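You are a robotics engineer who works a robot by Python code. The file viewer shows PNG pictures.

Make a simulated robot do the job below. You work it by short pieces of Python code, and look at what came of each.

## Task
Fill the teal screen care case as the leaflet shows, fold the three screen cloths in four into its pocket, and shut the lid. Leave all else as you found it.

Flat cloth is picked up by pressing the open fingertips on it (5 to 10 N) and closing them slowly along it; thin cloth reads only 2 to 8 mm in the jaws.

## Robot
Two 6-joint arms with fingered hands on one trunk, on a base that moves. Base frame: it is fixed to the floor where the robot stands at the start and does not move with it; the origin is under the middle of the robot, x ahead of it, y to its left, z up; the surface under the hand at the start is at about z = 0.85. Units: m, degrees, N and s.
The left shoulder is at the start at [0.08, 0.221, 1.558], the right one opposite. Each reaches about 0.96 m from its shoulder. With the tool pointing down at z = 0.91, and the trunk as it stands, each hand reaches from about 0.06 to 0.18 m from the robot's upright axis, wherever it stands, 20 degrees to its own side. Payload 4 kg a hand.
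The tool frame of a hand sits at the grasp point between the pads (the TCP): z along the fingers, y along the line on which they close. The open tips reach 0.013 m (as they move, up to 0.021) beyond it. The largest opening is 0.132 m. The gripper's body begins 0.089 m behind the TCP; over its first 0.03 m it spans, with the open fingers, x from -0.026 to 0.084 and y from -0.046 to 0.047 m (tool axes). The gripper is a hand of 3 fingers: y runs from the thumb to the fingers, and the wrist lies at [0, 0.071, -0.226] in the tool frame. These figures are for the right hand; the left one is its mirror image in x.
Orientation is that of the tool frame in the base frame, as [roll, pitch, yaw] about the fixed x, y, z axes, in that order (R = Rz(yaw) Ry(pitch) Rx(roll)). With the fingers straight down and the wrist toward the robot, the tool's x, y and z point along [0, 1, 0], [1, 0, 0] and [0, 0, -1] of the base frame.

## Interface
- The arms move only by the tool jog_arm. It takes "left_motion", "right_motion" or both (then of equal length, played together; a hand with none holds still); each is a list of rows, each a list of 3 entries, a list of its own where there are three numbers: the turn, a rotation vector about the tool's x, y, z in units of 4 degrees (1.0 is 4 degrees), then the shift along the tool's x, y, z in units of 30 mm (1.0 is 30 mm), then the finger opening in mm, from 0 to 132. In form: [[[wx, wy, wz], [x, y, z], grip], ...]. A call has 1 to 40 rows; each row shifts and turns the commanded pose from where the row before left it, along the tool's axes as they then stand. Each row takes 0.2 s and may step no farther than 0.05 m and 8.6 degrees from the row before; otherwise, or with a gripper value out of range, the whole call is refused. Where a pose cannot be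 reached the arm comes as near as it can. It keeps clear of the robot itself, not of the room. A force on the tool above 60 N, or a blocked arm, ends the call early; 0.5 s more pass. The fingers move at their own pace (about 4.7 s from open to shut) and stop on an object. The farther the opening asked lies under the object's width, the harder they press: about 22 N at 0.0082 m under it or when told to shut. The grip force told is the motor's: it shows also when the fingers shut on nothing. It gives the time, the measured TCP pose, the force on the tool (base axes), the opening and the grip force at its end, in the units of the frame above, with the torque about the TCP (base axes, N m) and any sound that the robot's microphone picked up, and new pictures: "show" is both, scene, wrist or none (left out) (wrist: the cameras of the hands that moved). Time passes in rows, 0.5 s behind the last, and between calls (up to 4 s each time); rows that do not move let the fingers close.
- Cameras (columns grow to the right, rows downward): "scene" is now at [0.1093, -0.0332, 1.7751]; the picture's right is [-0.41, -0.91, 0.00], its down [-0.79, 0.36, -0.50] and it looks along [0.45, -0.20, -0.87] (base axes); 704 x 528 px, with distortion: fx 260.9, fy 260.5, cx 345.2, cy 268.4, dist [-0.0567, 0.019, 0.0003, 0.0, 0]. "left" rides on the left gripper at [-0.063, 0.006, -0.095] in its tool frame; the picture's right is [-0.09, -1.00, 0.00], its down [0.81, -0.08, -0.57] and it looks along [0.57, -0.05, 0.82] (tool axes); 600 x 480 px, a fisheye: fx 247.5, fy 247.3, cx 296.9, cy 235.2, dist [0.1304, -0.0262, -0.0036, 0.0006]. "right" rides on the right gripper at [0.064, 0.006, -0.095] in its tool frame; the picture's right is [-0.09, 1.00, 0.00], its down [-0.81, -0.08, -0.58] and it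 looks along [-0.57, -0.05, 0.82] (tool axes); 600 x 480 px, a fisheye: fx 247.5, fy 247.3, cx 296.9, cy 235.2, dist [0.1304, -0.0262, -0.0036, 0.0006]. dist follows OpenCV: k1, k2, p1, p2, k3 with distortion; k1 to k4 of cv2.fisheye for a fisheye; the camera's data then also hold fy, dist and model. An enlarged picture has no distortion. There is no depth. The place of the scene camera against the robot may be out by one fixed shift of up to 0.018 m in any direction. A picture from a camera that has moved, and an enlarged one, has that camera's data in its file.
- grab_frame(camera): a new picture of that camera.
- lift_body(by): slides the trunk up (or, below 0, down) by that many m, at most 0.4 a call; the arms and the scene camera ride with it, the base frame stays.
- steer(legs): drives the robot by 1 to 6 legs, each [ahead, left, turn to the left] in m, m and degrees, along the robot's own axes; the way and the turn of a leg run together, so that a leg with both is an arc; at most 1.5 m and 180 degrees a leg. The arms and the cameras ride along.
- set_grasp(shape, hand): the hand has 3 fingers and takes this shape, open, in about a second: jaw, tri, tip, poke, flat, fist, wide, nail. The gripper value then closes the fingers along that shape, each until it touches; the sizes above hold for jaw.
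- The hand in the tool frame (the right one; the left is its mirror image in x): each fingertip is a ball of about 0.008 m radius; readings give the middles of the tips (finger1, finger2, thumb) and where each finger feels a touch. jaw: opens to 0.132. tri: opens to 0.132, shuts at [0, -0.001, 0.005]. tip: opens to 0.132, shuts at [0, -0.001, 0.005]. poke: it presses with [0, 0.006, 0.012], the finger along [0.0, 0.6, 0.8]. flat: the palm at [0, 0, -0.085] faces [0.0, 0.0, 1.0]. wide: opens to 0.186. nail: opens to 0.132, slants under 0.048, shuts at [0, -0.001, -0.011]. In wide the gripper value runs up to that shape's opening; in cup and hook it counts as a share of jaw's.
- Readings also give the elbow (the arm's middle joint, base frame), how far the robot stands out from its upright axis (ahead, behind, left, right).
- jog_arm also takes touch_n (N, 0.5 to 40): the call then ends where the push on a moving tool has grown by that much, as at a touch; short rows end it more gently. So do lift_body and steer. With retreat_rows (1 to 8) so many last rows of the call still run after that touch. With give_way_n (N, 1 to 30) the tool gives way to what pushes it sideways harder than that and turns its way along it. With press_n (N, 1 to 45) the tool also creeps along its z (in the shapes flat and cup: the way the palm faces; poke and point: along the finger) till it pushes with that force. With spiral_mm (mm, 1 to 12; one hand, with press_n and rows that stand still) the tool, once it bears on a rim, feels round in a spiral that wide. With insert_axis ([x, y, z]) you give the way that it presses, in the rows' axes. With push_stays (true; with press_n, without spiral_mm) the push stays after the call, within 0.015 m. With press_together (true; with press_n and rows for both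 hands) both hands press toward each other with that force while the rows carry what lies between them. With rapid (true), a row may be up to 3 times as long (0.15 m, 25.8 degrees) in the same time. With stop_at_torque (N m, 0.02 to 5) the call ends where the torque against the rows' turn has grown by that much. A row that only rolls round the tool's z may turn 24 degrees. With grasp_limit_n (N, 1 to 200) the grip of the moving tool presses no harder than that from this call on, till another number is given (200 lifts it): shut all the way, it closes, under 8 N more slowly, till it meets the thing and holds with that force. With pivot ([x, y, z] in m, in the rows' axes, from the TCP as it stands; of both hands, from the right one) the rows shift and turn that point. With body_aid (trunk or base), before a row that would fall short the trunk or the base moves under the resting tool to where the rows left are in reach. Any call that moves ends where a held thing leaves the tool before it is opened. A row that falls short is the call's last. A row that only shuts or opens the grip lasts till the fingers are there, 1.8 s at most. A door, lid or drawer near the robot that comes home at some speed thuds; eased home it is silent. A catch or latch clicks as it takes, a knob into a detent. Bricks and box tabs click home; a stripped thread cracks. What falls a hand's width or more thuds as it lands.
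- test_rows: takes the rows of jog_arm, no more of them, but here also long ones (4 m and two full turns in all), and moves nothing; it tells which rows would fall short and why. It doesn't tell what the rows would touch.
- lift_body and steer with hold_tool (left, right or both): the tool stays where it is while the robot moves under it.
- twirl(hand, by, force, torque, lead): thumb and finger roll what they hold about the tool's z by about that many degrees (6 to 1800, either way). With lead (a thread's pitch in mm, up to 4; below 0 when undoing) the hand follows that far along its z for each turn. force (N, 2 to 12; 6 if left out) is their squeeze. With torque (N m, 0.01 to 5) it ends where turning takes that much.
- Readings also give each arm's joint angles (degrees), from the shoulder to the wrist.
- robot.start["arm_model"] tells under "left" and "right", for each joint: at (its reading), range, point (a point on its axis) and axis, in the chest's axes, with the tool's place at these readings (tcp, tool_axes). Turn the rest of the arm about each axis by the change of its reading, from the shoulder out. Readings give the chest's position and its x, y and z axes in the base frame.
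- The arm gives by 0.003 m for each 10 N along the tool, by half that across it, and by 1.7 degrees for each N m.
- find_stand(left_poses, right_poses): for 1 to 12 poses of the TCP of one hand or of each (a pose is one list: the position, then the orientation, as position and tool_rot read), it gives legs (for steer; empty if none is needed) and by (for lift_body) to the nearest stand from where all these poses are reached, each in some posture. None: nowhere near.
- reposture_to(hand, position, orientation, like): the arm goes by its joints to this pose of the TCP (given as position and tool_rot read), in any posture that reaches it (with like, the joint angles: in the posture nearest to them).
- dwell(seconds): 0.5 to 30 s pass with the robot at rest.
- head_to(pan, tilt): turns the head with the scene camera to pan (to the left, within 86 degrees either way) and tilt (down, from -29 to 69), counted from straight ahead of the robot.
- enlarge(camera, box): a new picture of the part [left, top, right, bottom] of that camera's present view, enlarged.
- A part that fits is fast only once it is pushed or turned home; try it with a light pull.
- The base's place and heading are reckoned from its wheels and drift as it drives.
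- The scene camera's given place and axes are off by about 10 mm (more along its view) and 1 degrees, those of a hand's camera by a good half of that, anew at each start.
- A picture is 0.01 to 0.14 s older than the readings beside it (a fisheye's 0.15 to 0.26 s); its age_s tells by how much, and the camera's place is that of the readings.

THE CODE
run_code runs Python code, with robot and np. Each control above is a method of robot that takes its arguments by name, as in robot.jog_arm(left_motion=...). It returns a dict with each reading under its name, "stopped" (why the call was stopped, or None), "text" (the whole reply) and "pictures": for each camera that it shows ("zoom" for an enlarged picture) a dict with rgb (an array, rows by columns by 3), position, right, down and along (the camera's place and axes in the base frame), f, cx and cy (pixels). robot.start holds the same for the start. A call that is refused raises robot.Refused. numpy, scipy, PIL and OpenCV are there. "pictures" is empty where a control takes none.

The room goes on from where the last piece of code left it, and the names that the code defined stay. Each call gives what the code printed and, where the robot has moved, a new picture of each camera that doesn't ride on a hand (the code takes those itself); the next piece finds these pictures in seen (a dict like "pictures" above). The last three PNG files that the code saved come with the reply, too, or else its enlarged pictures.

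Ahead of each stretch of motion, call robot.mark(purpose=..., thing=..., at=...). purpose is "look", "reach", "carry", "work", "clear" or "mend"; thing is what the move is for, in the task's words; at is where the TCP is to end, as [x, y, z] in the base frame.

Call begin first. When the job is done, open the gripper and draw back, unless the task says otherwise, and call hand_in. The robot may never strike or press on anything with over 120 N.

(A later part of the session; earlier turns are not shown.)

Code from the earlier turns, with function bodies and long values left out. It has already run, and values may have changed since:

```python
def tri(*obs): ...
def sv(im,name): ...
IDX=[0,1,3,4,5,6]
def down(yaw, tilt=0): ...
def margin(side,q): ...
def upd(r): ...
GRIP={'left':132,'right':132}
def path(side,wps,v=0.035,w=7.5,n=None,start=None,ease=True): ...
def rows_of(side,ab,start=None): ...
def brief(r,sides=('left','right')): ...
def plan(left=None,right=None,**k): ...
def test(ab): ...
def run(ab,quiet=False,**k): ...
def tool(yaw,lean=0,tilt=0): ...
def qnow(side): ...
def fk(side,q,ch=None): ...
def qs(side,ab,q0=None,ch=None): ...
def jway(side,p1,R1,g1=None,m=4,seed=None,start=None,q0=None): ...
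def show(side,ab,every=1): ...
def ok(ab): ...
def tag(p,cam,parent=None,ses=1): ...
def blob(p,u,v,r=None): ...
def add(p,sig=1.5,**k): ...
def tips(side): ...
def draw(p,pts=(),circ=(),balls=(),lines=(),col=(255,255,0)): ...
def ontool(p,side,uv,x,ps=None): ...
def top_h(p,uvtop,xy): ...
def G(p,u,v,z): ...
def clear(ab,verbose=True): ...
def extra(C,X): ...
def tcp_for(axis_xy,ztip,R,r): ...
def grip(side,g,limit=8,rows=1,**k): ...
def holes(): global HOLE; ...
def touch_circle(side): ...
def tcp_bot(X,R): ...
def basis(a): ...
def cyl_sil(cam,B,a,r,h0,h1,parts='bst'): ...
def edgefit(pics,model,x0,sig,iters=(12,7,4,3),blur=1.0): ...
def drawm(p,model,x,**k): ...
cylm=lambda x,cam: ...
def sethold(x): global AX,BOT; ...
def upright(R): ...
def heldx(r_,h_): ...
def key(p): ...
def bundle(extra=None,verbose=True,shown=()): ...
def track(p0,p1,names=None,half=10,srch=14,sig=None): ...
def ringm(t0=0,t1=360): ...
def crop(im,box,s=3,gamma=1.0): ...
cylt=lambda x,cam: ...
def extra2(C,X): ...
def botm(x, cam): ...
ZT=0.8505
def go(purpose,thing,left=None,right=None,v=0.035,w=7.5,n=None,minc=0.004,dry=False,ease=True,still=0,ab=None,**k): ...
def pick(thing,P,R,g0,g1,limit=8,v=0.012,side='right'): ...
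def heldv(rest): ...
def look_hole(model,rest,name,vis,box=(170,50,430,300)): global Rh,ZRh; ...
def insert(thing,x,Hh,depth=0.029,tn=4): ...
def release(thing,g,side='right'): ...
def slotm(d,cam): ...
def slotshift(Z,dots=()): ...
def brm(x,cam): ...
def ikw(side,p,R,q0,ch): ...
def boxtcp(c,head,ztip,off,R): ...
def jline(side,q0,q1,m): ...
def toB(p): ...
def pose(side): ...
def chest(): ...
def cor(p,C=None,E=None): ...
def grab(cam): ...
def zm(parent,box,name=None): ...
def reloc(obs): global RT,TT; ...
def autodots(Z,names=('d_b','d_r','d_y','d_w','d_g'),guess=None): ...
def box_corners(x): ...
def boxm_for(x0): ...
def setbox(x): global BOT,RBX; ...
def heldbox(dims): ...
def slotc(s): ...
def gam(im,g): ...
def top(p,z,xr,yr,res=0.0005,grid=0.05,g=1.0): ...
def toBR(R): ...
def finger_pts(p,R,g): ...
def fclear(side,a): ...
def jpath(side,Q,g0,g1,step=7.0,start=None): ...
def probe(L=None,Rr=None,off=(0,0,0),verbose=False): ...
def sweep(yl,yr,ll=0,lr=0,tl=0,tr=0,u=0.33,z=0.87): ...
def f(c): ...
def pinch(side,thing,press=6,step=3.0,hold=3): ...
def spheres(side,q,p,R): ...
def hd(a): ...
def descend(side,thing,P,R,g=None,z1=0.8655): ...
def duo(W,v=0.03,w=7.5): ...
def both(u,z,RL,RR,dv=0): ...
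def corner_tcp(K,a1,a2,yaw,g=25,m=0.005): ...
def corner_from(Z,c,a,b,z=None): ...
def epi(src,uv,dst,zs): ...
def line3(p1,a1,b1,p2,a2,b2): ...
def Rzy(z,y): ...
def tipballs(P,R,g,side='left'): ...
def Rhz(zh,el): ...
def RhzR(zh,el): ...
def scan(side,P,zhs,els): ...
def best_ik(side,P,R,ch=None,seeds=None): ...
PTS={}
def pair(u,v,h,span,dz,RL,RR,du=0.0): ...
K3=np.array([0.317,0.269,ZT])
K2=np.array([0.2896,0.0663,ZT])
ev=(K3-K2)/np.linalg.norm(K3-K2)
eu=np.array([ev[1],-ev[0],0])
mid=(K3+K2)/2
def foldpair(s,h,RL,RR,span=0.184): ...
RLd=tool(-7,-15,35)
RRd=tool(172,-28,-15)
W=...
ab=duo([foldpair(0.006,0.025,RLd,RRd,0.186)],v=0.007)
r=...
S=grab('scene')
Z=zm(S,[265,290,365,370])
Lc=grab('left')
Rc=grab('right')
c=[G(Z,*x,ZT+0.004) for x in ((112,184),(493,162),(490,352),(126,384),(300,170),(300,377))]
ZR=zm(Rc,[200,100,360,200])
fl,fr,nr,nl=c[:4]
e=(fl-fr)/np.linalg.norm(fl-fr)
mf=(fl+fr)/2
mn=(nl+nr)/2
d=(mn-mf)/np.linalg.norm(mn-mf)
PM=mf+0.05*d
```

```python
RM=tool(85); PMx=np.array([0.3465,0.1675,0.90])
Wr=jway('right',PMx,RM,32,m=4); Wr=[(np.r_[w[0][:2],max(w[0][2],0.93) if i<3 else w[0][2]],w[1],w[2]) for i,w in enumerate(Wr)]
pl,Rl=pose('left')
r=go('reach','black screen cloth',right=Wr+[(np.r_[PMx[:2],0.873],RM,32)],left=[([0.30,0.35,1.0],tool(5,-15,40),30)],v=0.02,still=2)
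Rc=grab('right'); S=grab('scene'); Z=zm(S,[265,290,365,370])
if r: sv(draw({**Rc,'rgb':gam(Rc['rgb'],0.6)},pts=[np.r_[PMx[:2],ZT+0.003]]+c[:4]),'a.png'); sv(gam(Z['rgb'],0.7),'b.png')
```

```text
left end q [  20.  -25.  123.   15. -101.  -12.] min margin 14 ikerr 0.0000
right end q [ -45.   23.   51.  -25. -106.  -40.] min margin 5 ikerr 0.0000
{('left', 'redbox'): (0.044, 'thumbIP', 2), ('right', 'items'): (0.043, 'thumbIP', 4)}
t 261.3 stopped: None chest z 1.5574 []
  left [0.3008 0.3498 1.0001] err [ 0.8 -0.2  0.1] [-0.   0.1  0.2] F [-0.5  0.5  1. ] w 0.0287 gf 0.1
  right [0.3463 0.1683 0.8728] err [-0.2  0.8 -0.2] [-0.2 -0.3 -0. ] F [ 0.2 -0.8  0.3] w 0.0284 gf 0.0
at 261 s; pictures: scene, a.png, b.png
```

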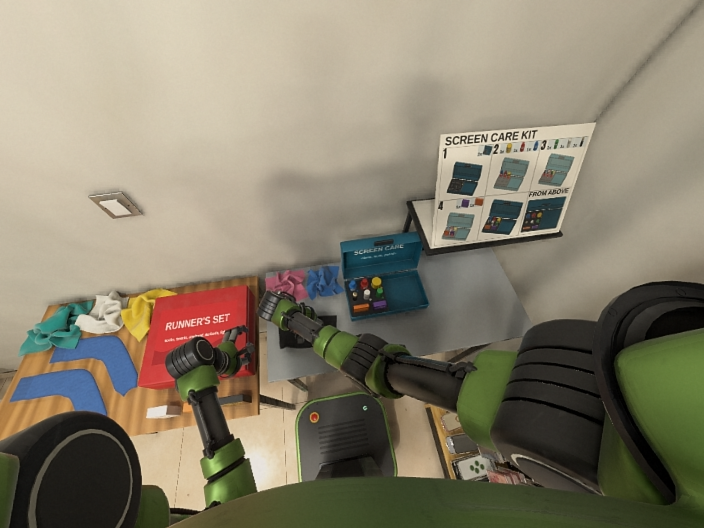

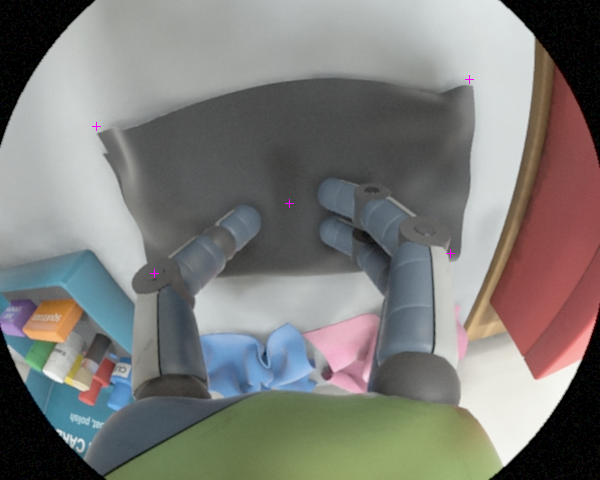

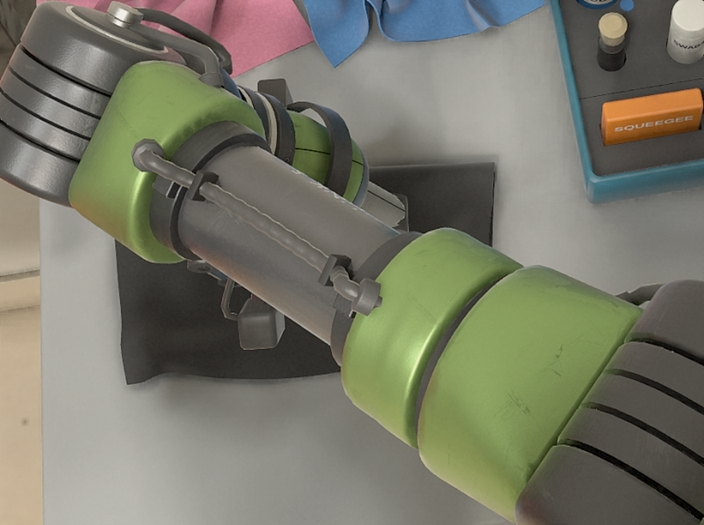

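```python
r=go('reach','black screen cloth',right=[(np.r_[PMx[:2],0.8665],RM,38)],v=0.004,still=1)
r=pinch('right','black screen cloth')
Rc=grab('right'); Lc=grab('left'); ZR=zm(Rc,[150,60,450,300])
sv(gam(ZR['rgb'],0.6),'a.png'); sv(gam(Lc['rgb'],0.6),'b.png')
```

```text
right end q [ -45.   23.   50.  -25. -104.  -39.] min margin 10 ikerr 0.0000
{('right', 'table'): (0.047, 'thumbIP', 2)}
t 262.2 stopped: None chest z 1.5574 []
  right [0.3467 0.1674 0.8664] err [ 0.2 -0.1 -0.1] [-0.2  0.3 -0. ] F [ 0.5 -0.5  0.8] w 0.0353 gf 0.0
pinch t 267.8 None [0.3474 0.1678 0.8631] w 0.0063 gf 22.9 F [ 0.  -0.5  6.6] tips [[0.0119, 0.0058, 0.0032], [-0.0121, 0.0061, 0.0033], [-0.0006, -0.0056, 0.0013]] touch None
at 268 s; pictures: scene, a.png, b.png
```

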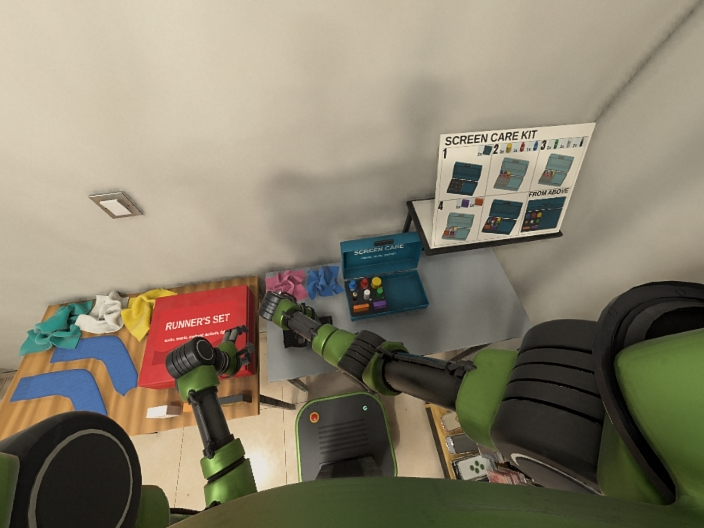

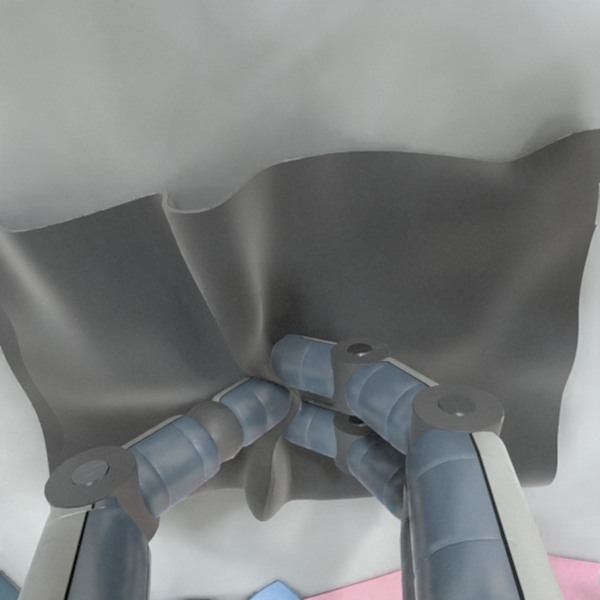

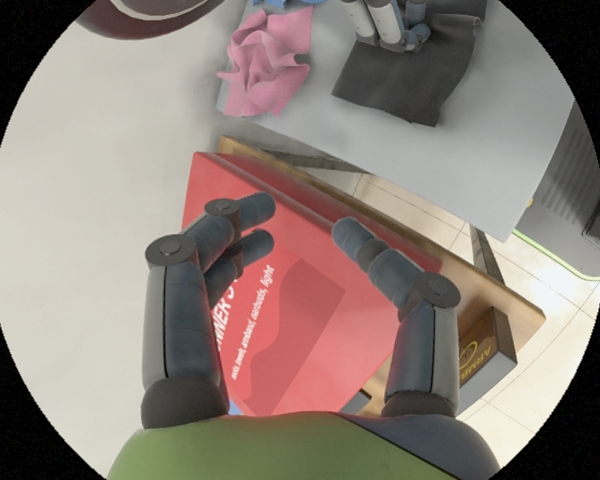

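```python
p,R=pose('right')
r=go('carry','black screen cloth',right=[(p+[0,0,0.03],tool(85,0,5),0),(p+[0,-0.002,0.075],tool(85,0,15),0),(p+[0,-0.01,0.135],tool(75,0,30),0)],v=0.012,still=4)
Rc=grab('right'); Lc=grab('left'); S=grab('scene'); Z=zm(S,[270,290,350,360]); ZR=zm(Rc,[150,40,450,340])
sv(gam(ZR['rgb'],0.6),'a.png'); sv(gam(Lc['rgb'],0.6),'b.png'); sv(gam(Z['rgb'],0.7),'c.png')
```

```text
right end q [ -34.    3.  100.   -7. -111.  -43.] min margin 4 ikerr 0.0000
{('right', 'table'): (0.049, 'thumbIP', 1)}
t 271.3 stopped: None chest z 1.5574 []
  right [0.3465 0.1563 0.9962] err [-0.8 -1.6 -1.9] [ 0.2 -0.1  0.1] F [-0.3  0.  -0.7] w 0.0059 gf 21.9
at 271 s; pictures: scene, a.png, b.png, c.png
```

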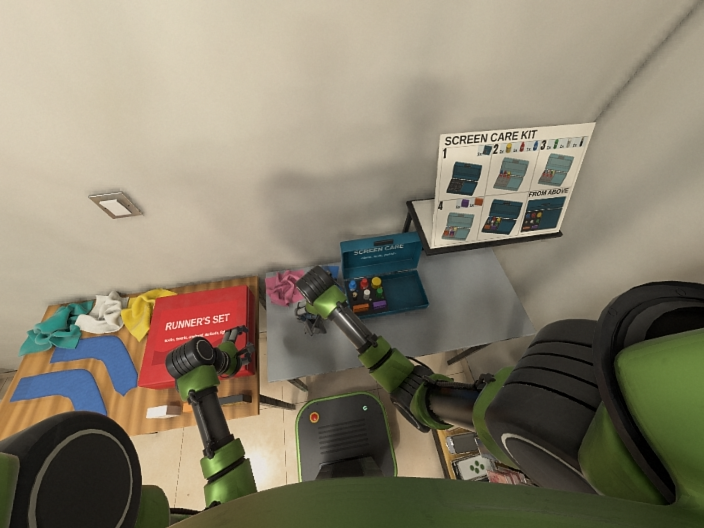

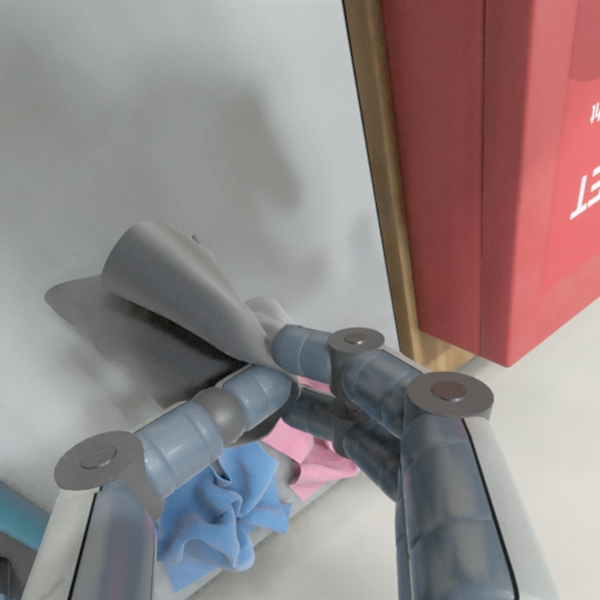

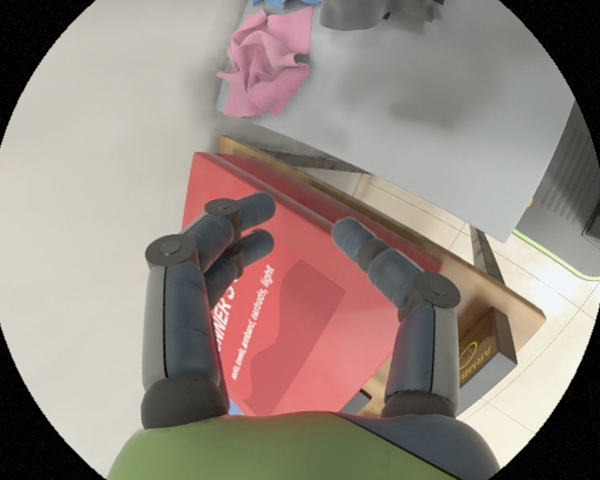

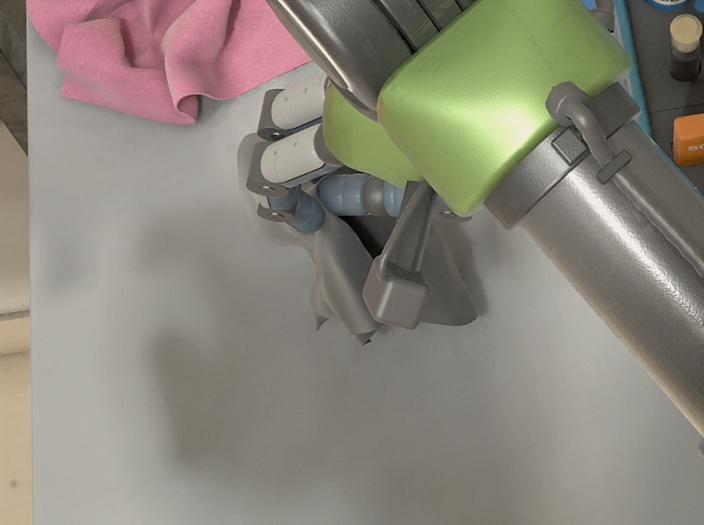

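```python
ZL=zm(Lc,[300,0,470,90]); Z2=zm(S,[290,302,330,342]); ZR2=zm(Rc,[160,130,340,290])
sv(gam(ZL['rgb'],0.6),'a.png'); sv(gam(Z2['rgb'],0.6),'b.png'); sv(gam(ZR2['rgb'],0.55),'c.png')
```

```text
at 271 s; pictures: a.png, b.png, c.png
```

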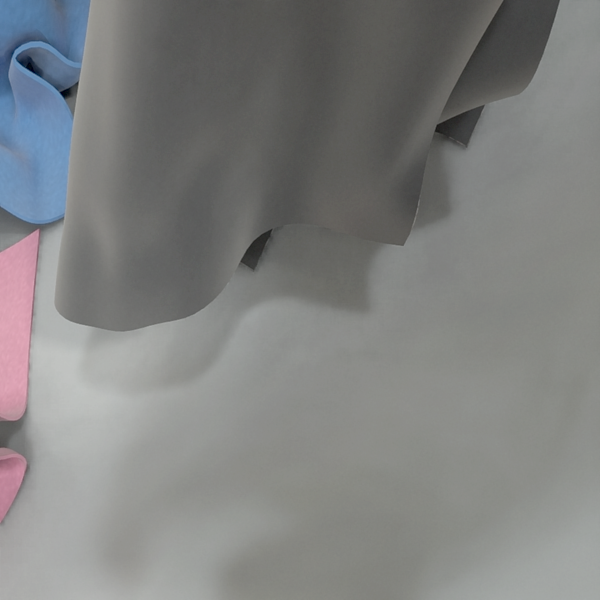

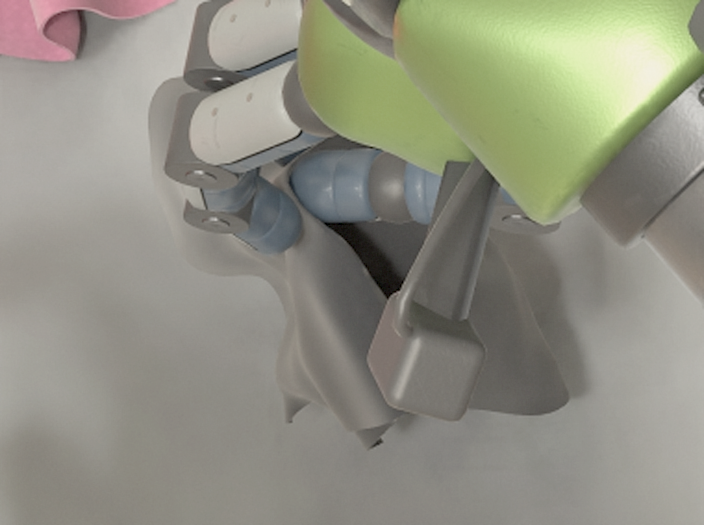

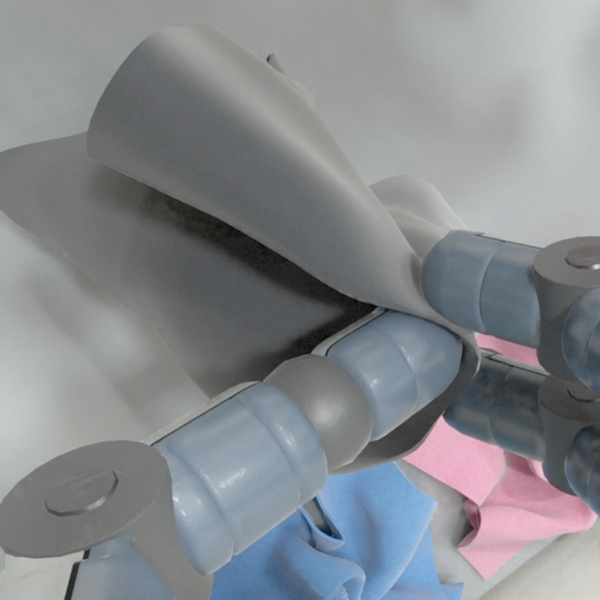

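```python
print('TCP',pose('right')[0])
for n,a,b in (('nearL',(290,422),(403,245)),('near2',(372,447),(466,147)),('lobe end',(365,432),(525,92)),('left lobe',(185,255),(200,312)),('left far',(160,85),(58,312))):
    print(n,tri((cor(Z2),*a),(cor(ZL),*b)))
print('right lobe',tri((cor(Z2),566,405),(cor(ZR2),-10,175)))
print('lobe',tri((cor(Z2),365,432),(cor(ZR2),160,30)))
print([np.round(x,3) for x in epi(ZL,(255,270),None,[0.90,0.88,0.87])])
```

```text
TCP [0.3465 0.1563 0.9962]
nearL (array([0.3223, 0.1751, 0.8823]), [0.0015, 0.0015])
near2 (array([0.3163, 0.1542, 0.8788]), [0.0047, 0.0047])
lobe end (array([0.3103, 0.154 , 0.8936]), [0.0009, 0.0009])
left lobe (array([0.368 , 0.1985, 0.8961]), [0.0007, 0.0007])
left far (array([0.4181, 0.2024, 0.8999]), [0.0016, 0.0016])
right lobe (array([0.323 , 0.1005, 0.8536]), [0.0009, 0.0009])
lobe (array([0.2973, 0.1494, 0.9387]), [0.0008, 0.0008])
[array([0.354, 0.19 , 0.9  ]), array([0.365, 0.18 , 0.88 ]), array([0.37 , 0.175, 0.87 ])]
at 271 s; pictures: none, as the robot has not moved
```

```python
p0=np.array([0.3474,0.1678,0.8631])
r=go('mend','black screen cloth',right=[(p0+[0,-0.004,0.10],tool(82,0,20),0),(p0+[0,-0.001,0.065],tool(85,0,10),0)],v=0.008,still=3)
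Rc=grab('right'); Lc=grab('left'); S=grab('scene'); Z=zm(S,[270,290,350,360]); ZR=zm(Rc,[100,40,460,340]); ZL=zm(Lc,[300,0,500,130])
sv(gam(ZR['rgb'],0.6),'a.png'); sv(gam(ZL['rgb'],0.6),'b.png'); sv(gam(Z['rgb'],0.7),'c.png')
```

```text
right end q [ -42.   14.   75.  -21. -111.  -47.] min margin 4 ikerr 0.0000
{}
t 274.3 stopped: None chest z 1.5574 []
  right [0.3478 0.1672 0.9282] err [0.4 0.4 0.1] [-0.1  0.  -0. ] F [ 0.1 -0.8  0.3] w 0.0059 gf 22.1
at 274 s; pictures: scene, a.png, b.png, c.png
```

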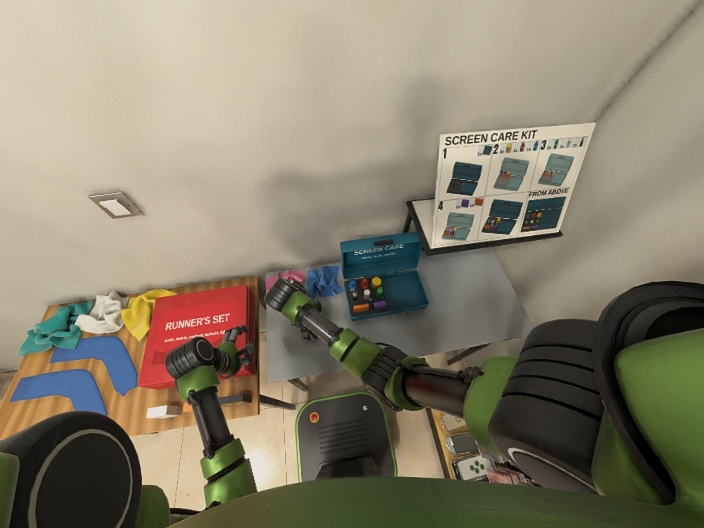

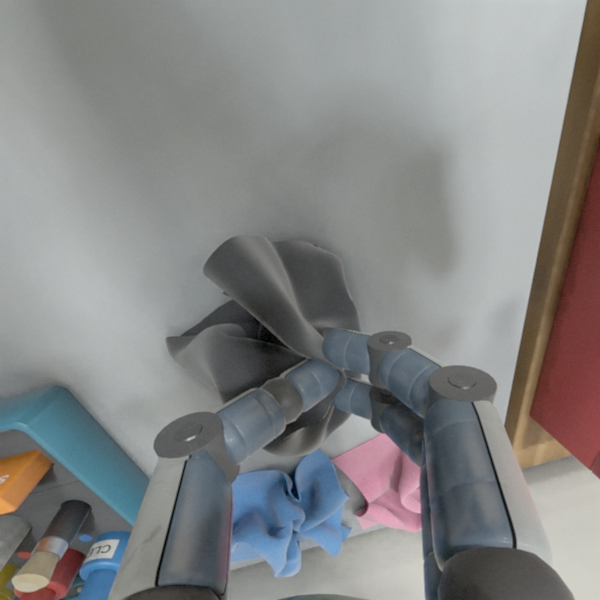

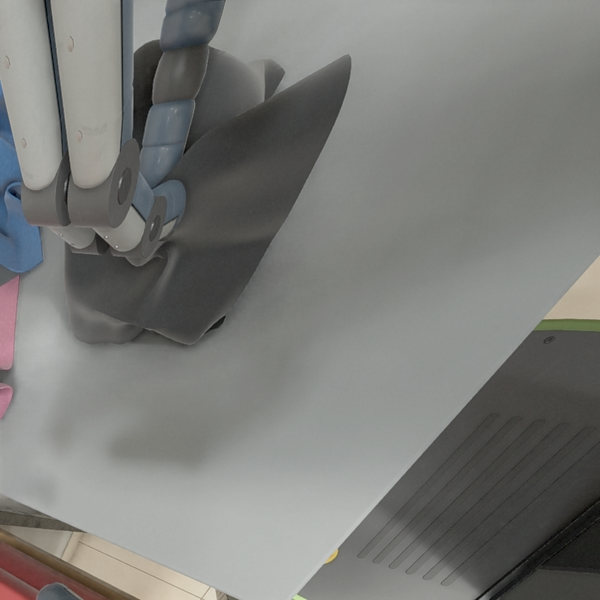

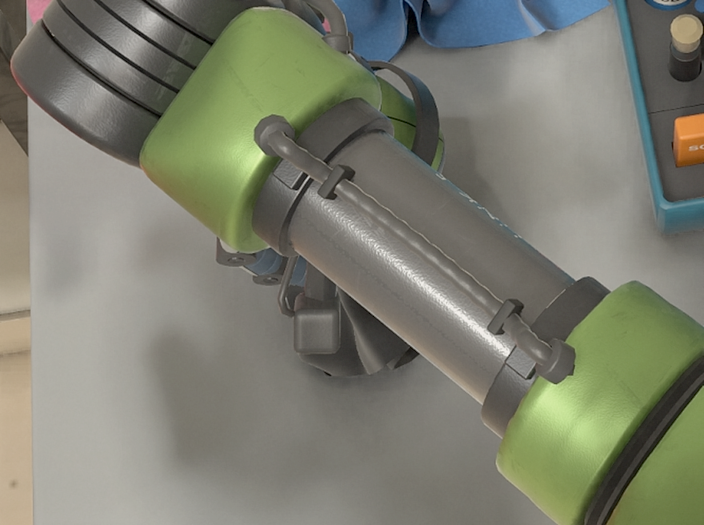

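```python
r=go('mend','black screen cloth',right=[([0.345,0.15,0.975],tool(85,0,28),0),([0.345,0.115,0.995],tool(85,0,45),0)],v=0.014,still=3)
Rc=grab('right'); Lc=grab('left'); S=grab('scene'); Z=zm(S,[280,290,360,360]); ZR=zm(Rc,[60,80,380,380])
sv(gam(ZR['rgb'],0.6),'a.png'); sv(gam(Lc['rgb'],0.6),'b.png'); sv(gam(Z['rgb'],0.7),'c.png')
```

```text
right end q [-20.  -4. 104.   5. -98. -64.] min margin 4 ikerr 0.0000
{}
t 276.6 stopped: None chest z 1.5574 []
  right [0.3446 0.1143 0.9948] err [-0.4 -0.7 -0.2] [-0.  -0.1 -0.2] F [ 0.2 -0.3  0. ] w 0.0059 gf 22.2
at 277 s; pictures: scene, a.png, b.png, c.png
```

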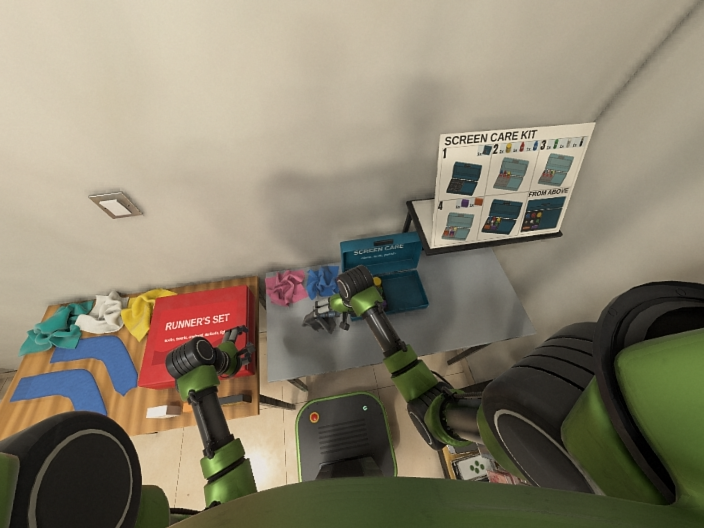

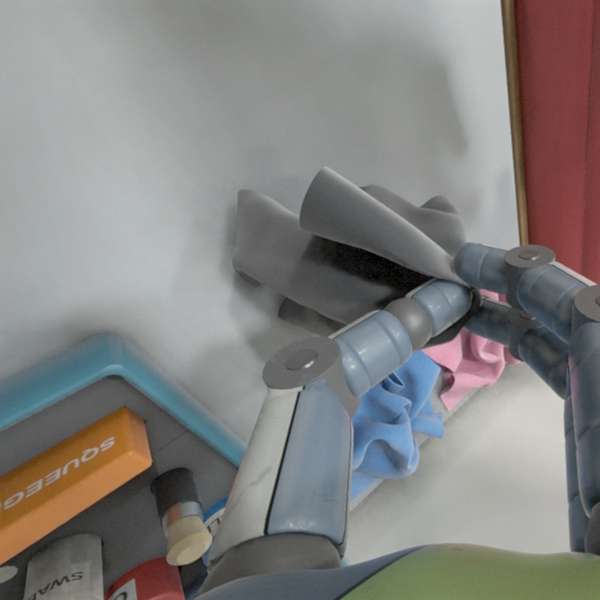

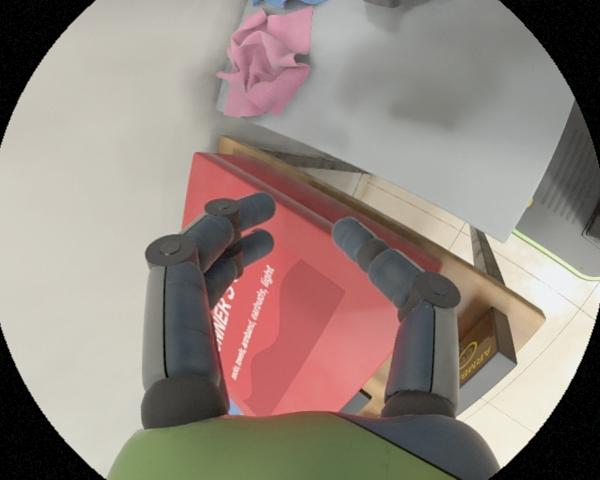

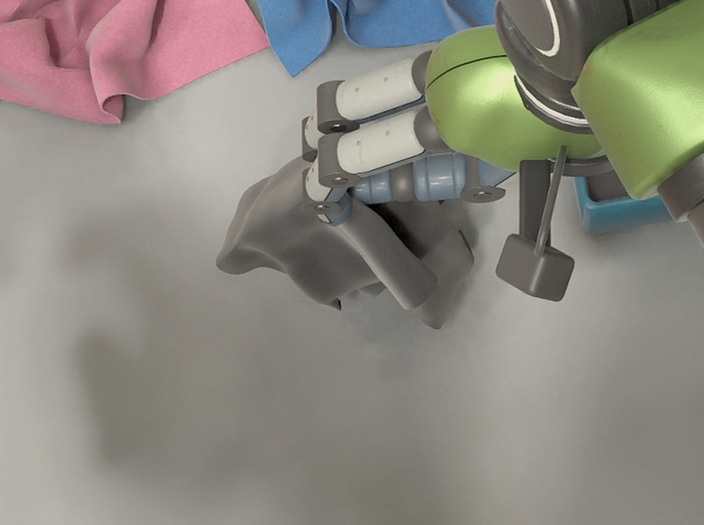

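```python
LB,e=tri((cor(Z),222,266),(cor(ZR),440,198)); print(LB,e)
print('right lobe',tri((cor(Z),434,327),(cor(ZR),243,191)),'ridge end',tri((cor(Z),410,308),(cor(ZR),326,168)))
RLo=RhzR(-65,35); print(RLo)
P=LB-0.055*RLo[:,2]
e_,m,q=best_ik('left',P,RLo); print(np.round(q[IDX]),e_,m)
r=go('reach','black screen cloth',left=[(P,RLo,36)],v=0.022,still=3,dry=True)
```

```text
[0.3455 0.1795 0.9076] [0.0006, 0.0006]
right lobe (array([0.3113, 0.0856, 0.8743]), [0.0012, 0.0012]) ridge end (array([0.2944, 0.0937, 0.9656]), [0.0013, 0.0013])
[[-0.2424  0.9063  0.3462]
 [ 0.5198  0.4226 -0.7424]
 [-0.8192 -0.     -0.5736]]
[  16.   -6.   83.   53. -115.   -6.] 0.003 -4.055854532225567e-07
left end q [  16.   -6.   83.   53. -115.   -6.] min margin 0 ikerr 0.0033
{('left', 'redbox'): (0.035, 'block', 9)}
NOT RUN 0.035 12
at 277 s; pictures: scene
```

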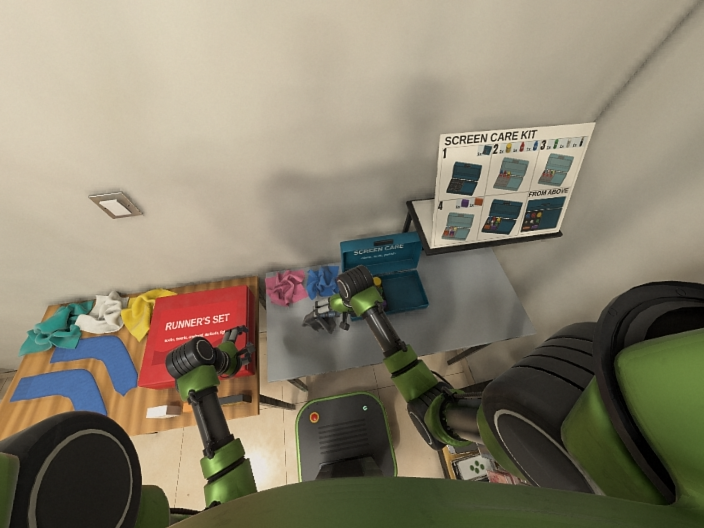

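```python
RLo=RhzR(-56,33); P=LB-0.05*RLo[:,2]
r=go('reach','black screen cloth',left=[(P,RLo,36)],v=0.022,still=3)
Rc=grab('right'); Lc=grab('left'); S=grab('scene'); Z=zm(S,[280,295,340,350]); ZL=zm(Lc,[170,110,430,370])
sv(draw({**ZL,'rgb':gam(ZL['rgb'],0.6)},pts=[LB]),'b.png'); sv(draw({**Z,'rgb':gam(Z['rgb'],0.7)},pts=[LB]),'c.png')
```

```text
left end q [  17.  -11.   86.   57. -108.   -4.] min margin 6 ikerr 0.0000
{('left', 'redbox'): (0.035, 'block', 9)}
t 279.3 stopped: None chest z 1.5574 []
  left [0.3216 0.2143 0.9343] err [-0.4 -0.  -0.6] [0.5 0.2 0.2] F [-1.3  1.3  1. ] w 0.033 gf 0.0
at 279 s; pictures: scene, b.png, c.png
```

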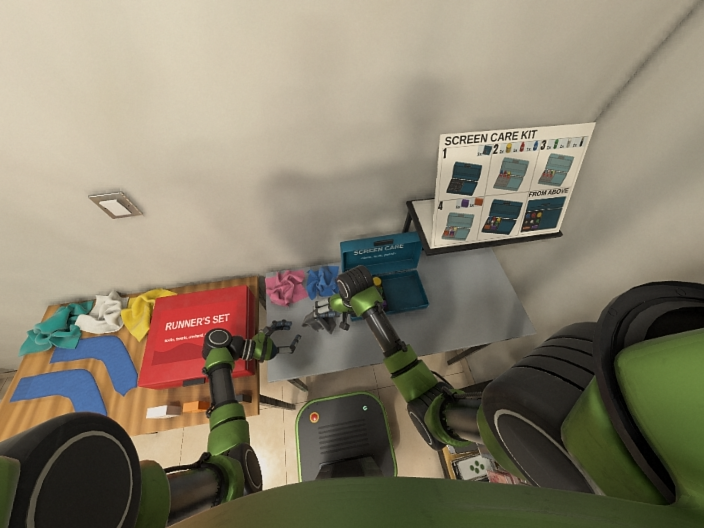

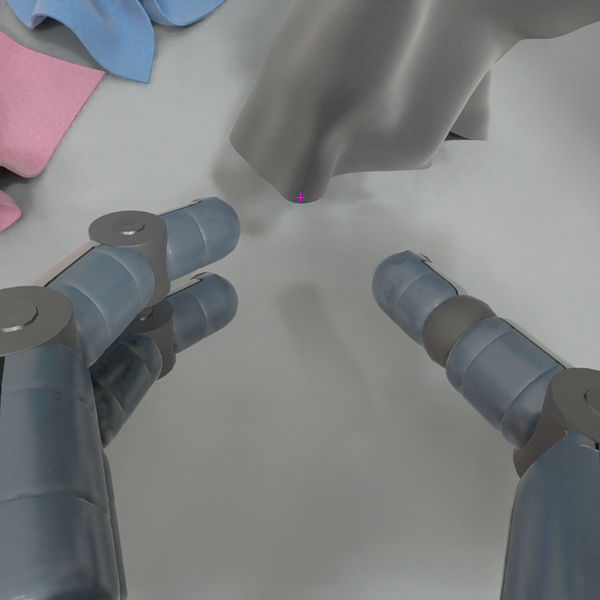

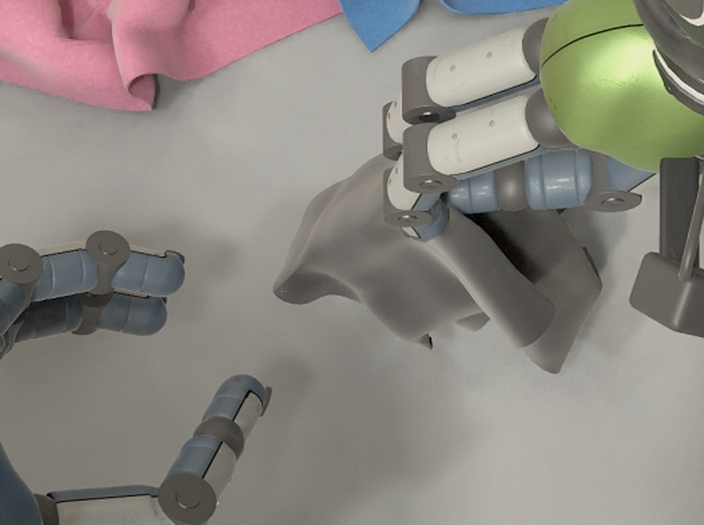

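```python
p,R=pose('left')
for n,a,b in (('lobe',(305,203),(277,295)),('farcorner',(231,141),(308,205)),('reent',(335,174),(345,296)),('near',(432,167),(405,341)),('neartip',(458,138),(431,349)),('faredge',(290,20),(375,160))):
    X,e=tri((cor(ZL),*a),(cor(Z),*b)); PTS[n]=X; print(n,X,e,R.T@(X-p))
ZL3=zm(Lc,[230,20,500,220]); sv(gam(ZL3['rgb'],0.6),'a.png')
ZR=zm(Rc,[150,140,370,330]); sv(gam(ZR['rgb'],0.55),'b.png')
```

```text
lobe [0.343  0.1809 0.9088] [0.0005, 0.0005] [-0.0006 -0.0012  0.0471]
farcorner [0.384  0.1686 0.8924] [0.0012, 0.0012] [-0.0052  0.0258  0.0838]
reent [0.3441 0.1571 0.8963] [0.0006, 0.0006] [-0.0014 -0.0137  0.0709]
near [0.3186 0.1364 0.9049] [0.0014, 0.0014] [-0.0102 -0.0463  0.0684]
neartip [0.3147 0.1264 0.9116] [0.0012, 0.0012] [-0.0191 -0.0552  0.0698]
faredge [0.3828 0.1387 0.9288] [0.0004, 0.0004] [-0.0489  0.0081  0.0838]
at 279 s; pictures: a.png, b.png
```

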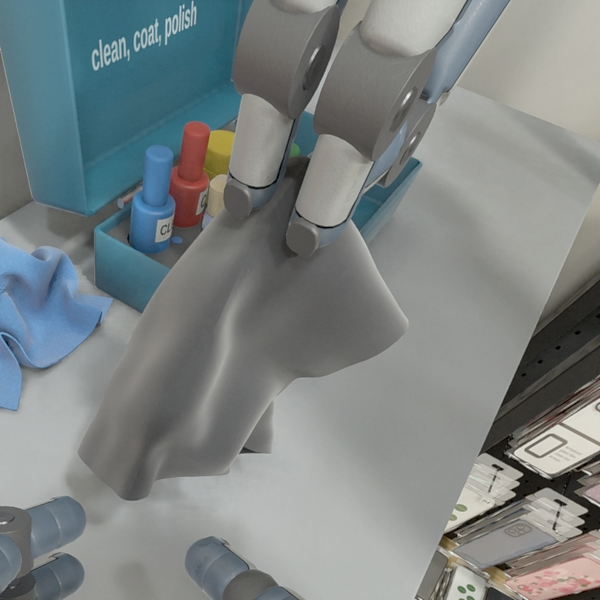

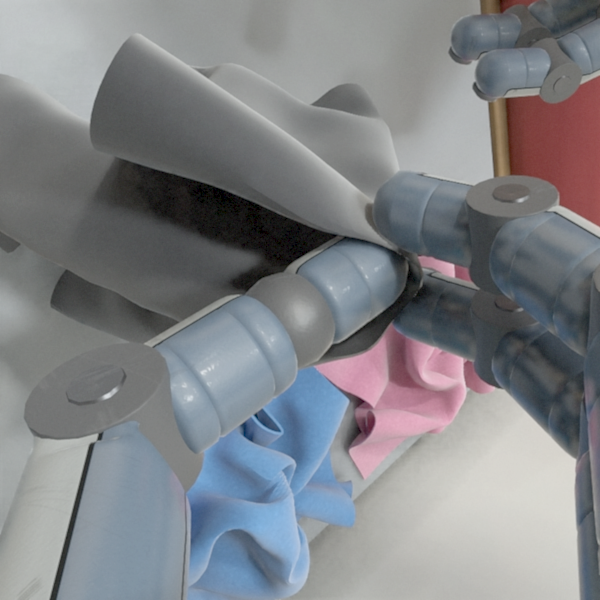

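```python
p,R=pose('left'); Pq=PTS['lobe']+R@np.array([-0.010,0.0,0.017])
r=go('reach','black screen cloth',left=[(Pq-0.02*R[:,2],RLo,38),(Pq,RLo,38)],v=0.012,still=2)
Lc=grab('left'); S=grab('scene'); Z=zm(S,[280,295,340,350]); ZL=zm(Lc,[200,110,400,310])
sv(gam(ZL['rgb'],0.6),'b.png'); sv(gam(Z['rgb'],0.7),'c.png')
```

```text
left end q [  7.  -6.  76.  61. -97.  -3.] min margin 8 ikerr 0.0000
{('left', 'redbox'): (0.036, 'block', 1)}
t 281.8 stopped: None chest z 1.5574 []
  left [0.3547 0.1653 0.9083] err [0.6 0.7 0.6] [-0.1 -0.2 -0.3] F [-1.4  1.   0.2] w 0.0363 gf 0.1
at 282 s; pictures: scene, b.png, c.png
```

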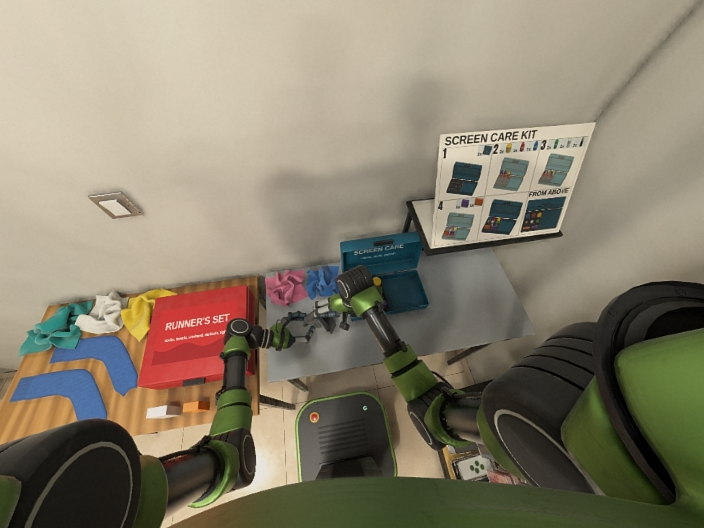

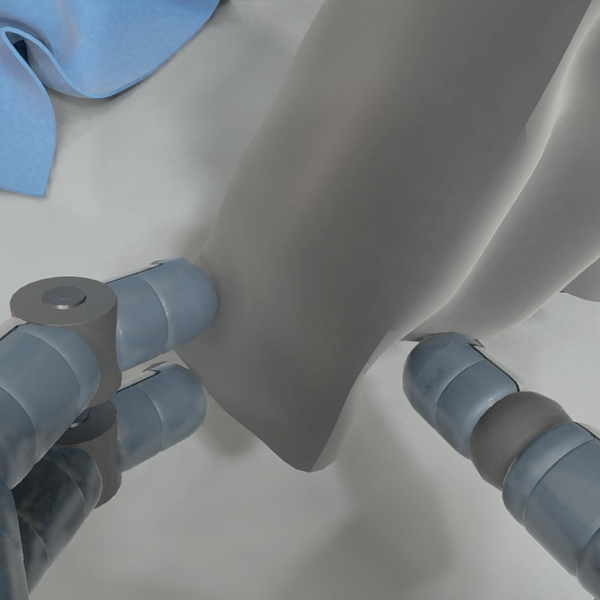

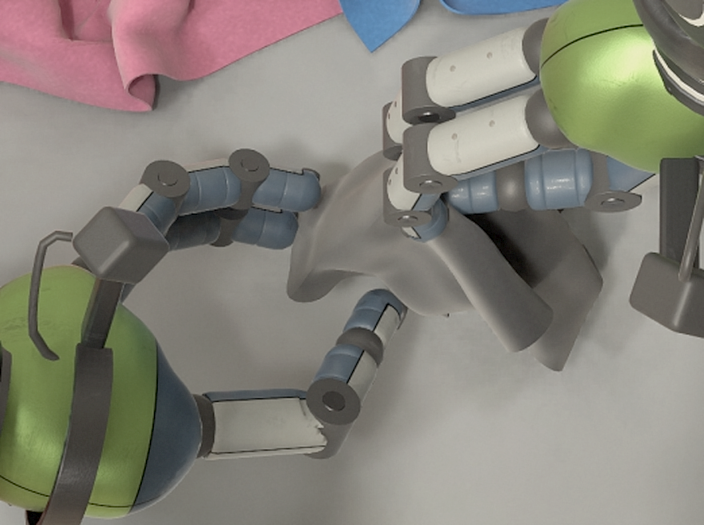

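```python
def close_on(side,thing,shift=(0,0,0),step=5.0,hold=4):
    p,R=pose(side); g0=GRIP[side]; gs=list(np.arange(g0-step,0,-step))+[0.0]; n=len(gs)
    robot.mark(purpose='work',thing=thing,at=toB(p+R@np.array(shift)))
    k=max(1,n//2); rows=[[[0,0,0],[float(s/k/0.03) if i<k else 0.0 for s in shift],float(g)] for i,g in enumerate(gs)]+[[[0,0,0],[0,0,0],0.0]]*hold
    r=upd(robot.jog_arm(**{side+'_motion':rows},grasp_limit_n=25)); GRIP[side]=0
    print('closed',r['stopped'],r[side+'_grip_width'],r[side+'_finger_force']); return r
close_on('left','black screen cloth',(-0.006,0,0.003))
Lc=grab('left'); S=grab('scene'); Z=zm(S,[280,295,340,350]); ZL=zm(Lc,[200,110,400,310])
sv(gam(ZL['rgb'],0.6),'b.png'); sv(gam(Z['rgb'],0.7),'c.png')
```

```text
closed None 0.0073 22.0
at 285 s; pictures: scene, b.png, c.png
```

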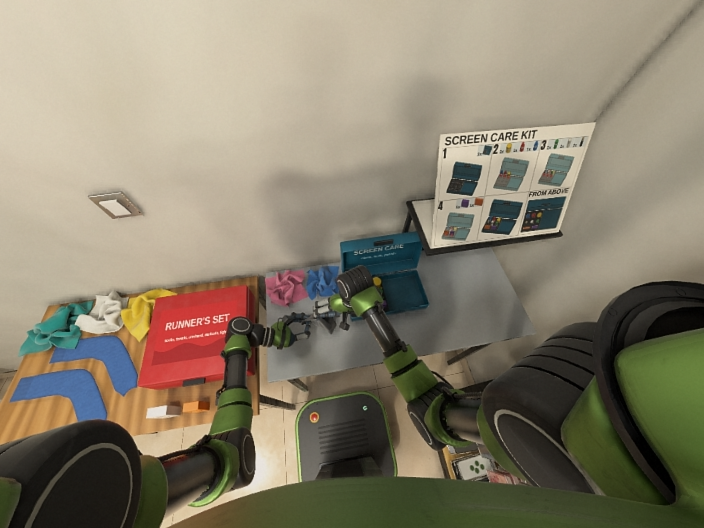

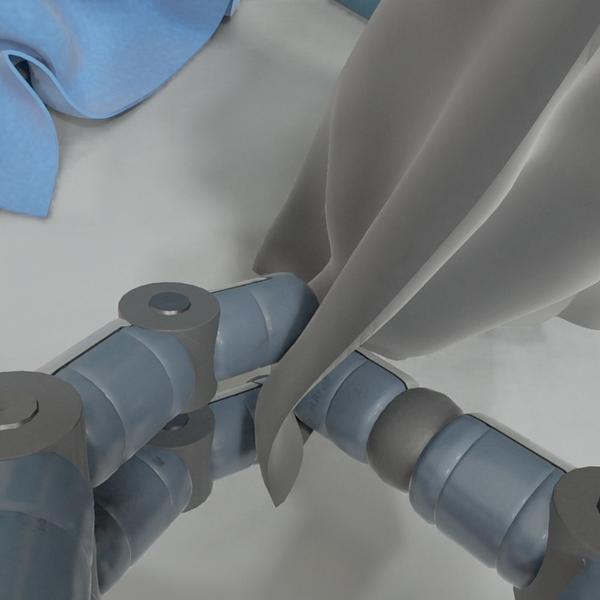

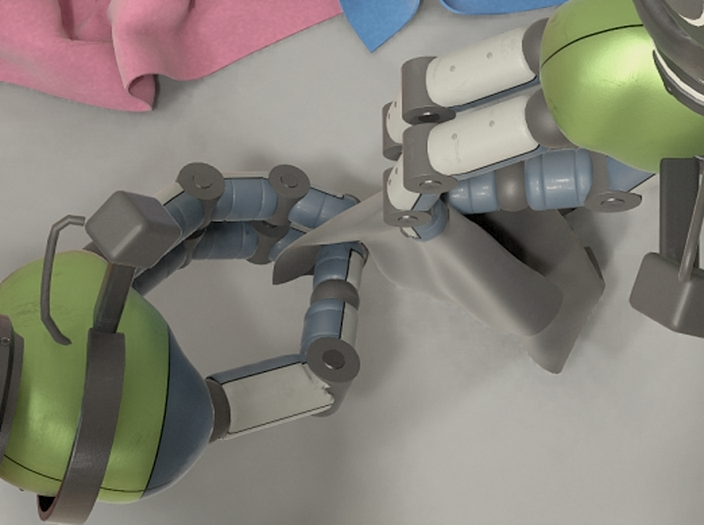

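```python
pr,Rr=pose('right')
RLh=tool(25,-20,35)
ab=duo([(([0.35,0.205,0.975],tool(28,-35,20)),(pr+[0,0,-0.005],Rr))],v=0.016)
r=go('mend','black screen cloth',ab=ab)
if r:
    release('black screen cloth',26,'right')
    r=go('mend','black screen cloth',left=[([0.35,0.21,1.02],tool(22,-22,33),0),([0.35,0.19,1.09],tool(15,-5,50),0)],right=[([0.345,0.085,1.02],tool(85,0,45),26),([0.34,0.03,1.02],tool(88,0,45),30)],v=0.016,still=5)
Rc=grab('right'); Lc=grab('left'); S=grab('scene'); Z=zm(S,[265,280,365,370])
sv(gam(Rc['rgb'],0.6),'a.png'); sv(gam(Lc['rgb'],0.6),'b.png'); sv(gam(Z['rgb'],0.7),'c.png')
```

```text
rows 7 span [0.093 0.088 0.085 0.085 0.087 0.09  0.092]
left end q [ -1. -16. 109.  40. -95.  25.] min margin 18 ikerr 0.0000
right end q [-20.  -4. 103.   5. -97. -64.] min margin 17 ikerr 0.0000
{'arms': (0.049, 'cam', 'pip', 3)}
t 286.6 stopped: None chest z 1.5574 []
  left [0.3502 0.2052 0.975 ] err [0.2 0.2 0. ] [-0.1  0.1  0. ] F [-0.2 -0.4  0.9] w 0.0073 gf 22.1
  right [0.3446 0.1152 0.9894] err [-0.1  0.9 -0.4] [-0.  -0.1 -0.1] F [0.2 1.1 0.3] w 0.0059 gf 22.2
released 0.0264 None
left end q [ -34.  -15.  129.   -4. -103.   48.] min margin 12 ikerr 0.0000
right end q [  -6.   -6.  111.    5. -104.  -80.] min margin 11 ikerr 0.0000
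{}
t 290.6 stopped: None chest z 1.5574 []
  left [0.3495 0.1893 1.0901] err [-0.5 -0.7  0.1] [ 0.  0. -0.] F [-0.7  0.6  0.5] w 0.0073 gf 21.5
  right [0.3406 0.0294 1.0198] err [ 0.6 -0.6 -0.2] [0.2 0.1 0.3] F [-0.1 -0.   0.2] w 0.0284 gf 0.1
at 291 s; pictures: scene, a.png, b.png, c.png
```

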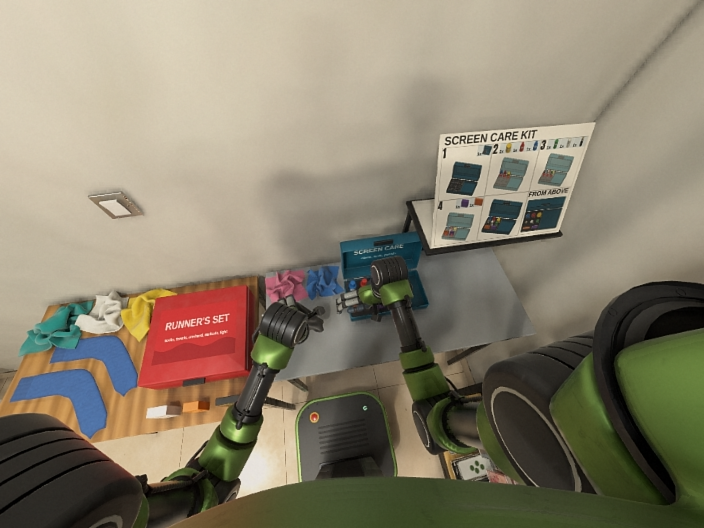

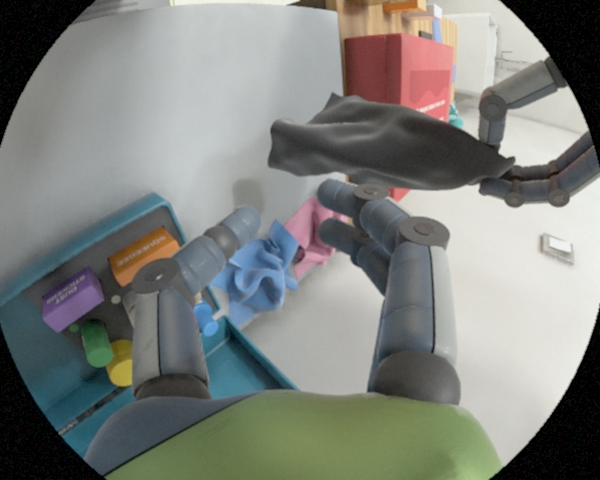

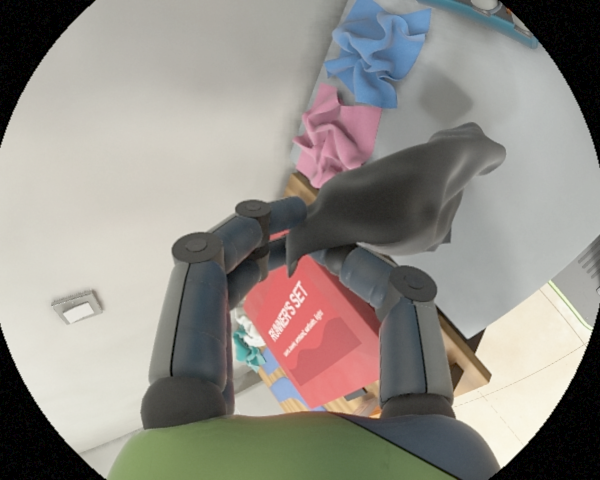

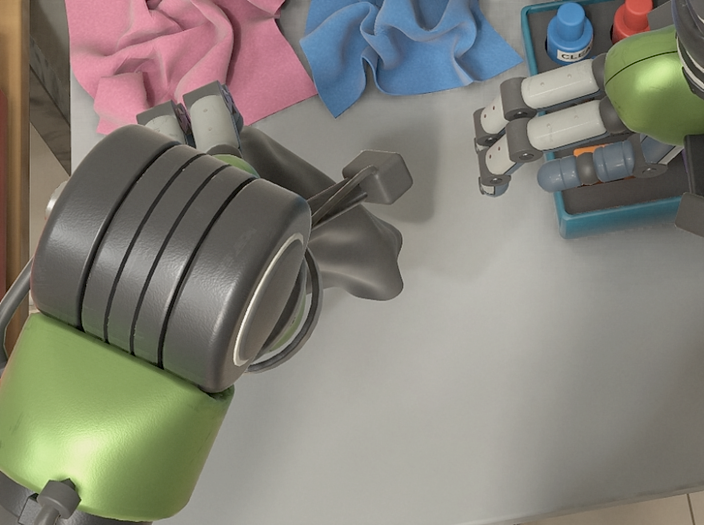

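```python
Rc=grab('right'); Lc=grab('left'); S=grab('scene'); Z=zm(S,[295,295,335,335])
ZR=zm(Rc,[255,30,525,250]); ZL=zm(Lc,[280,90,520,300])
sv(gam(ZR['rgb'],0.5),'a.png'); sv(gam(ZL['rgb'],0.55),'b.png'); sv(gam(Z['rgb'],0.7),'c.png')
```

```text
at 291 s; pictures: a.png, b.png, c.png
```

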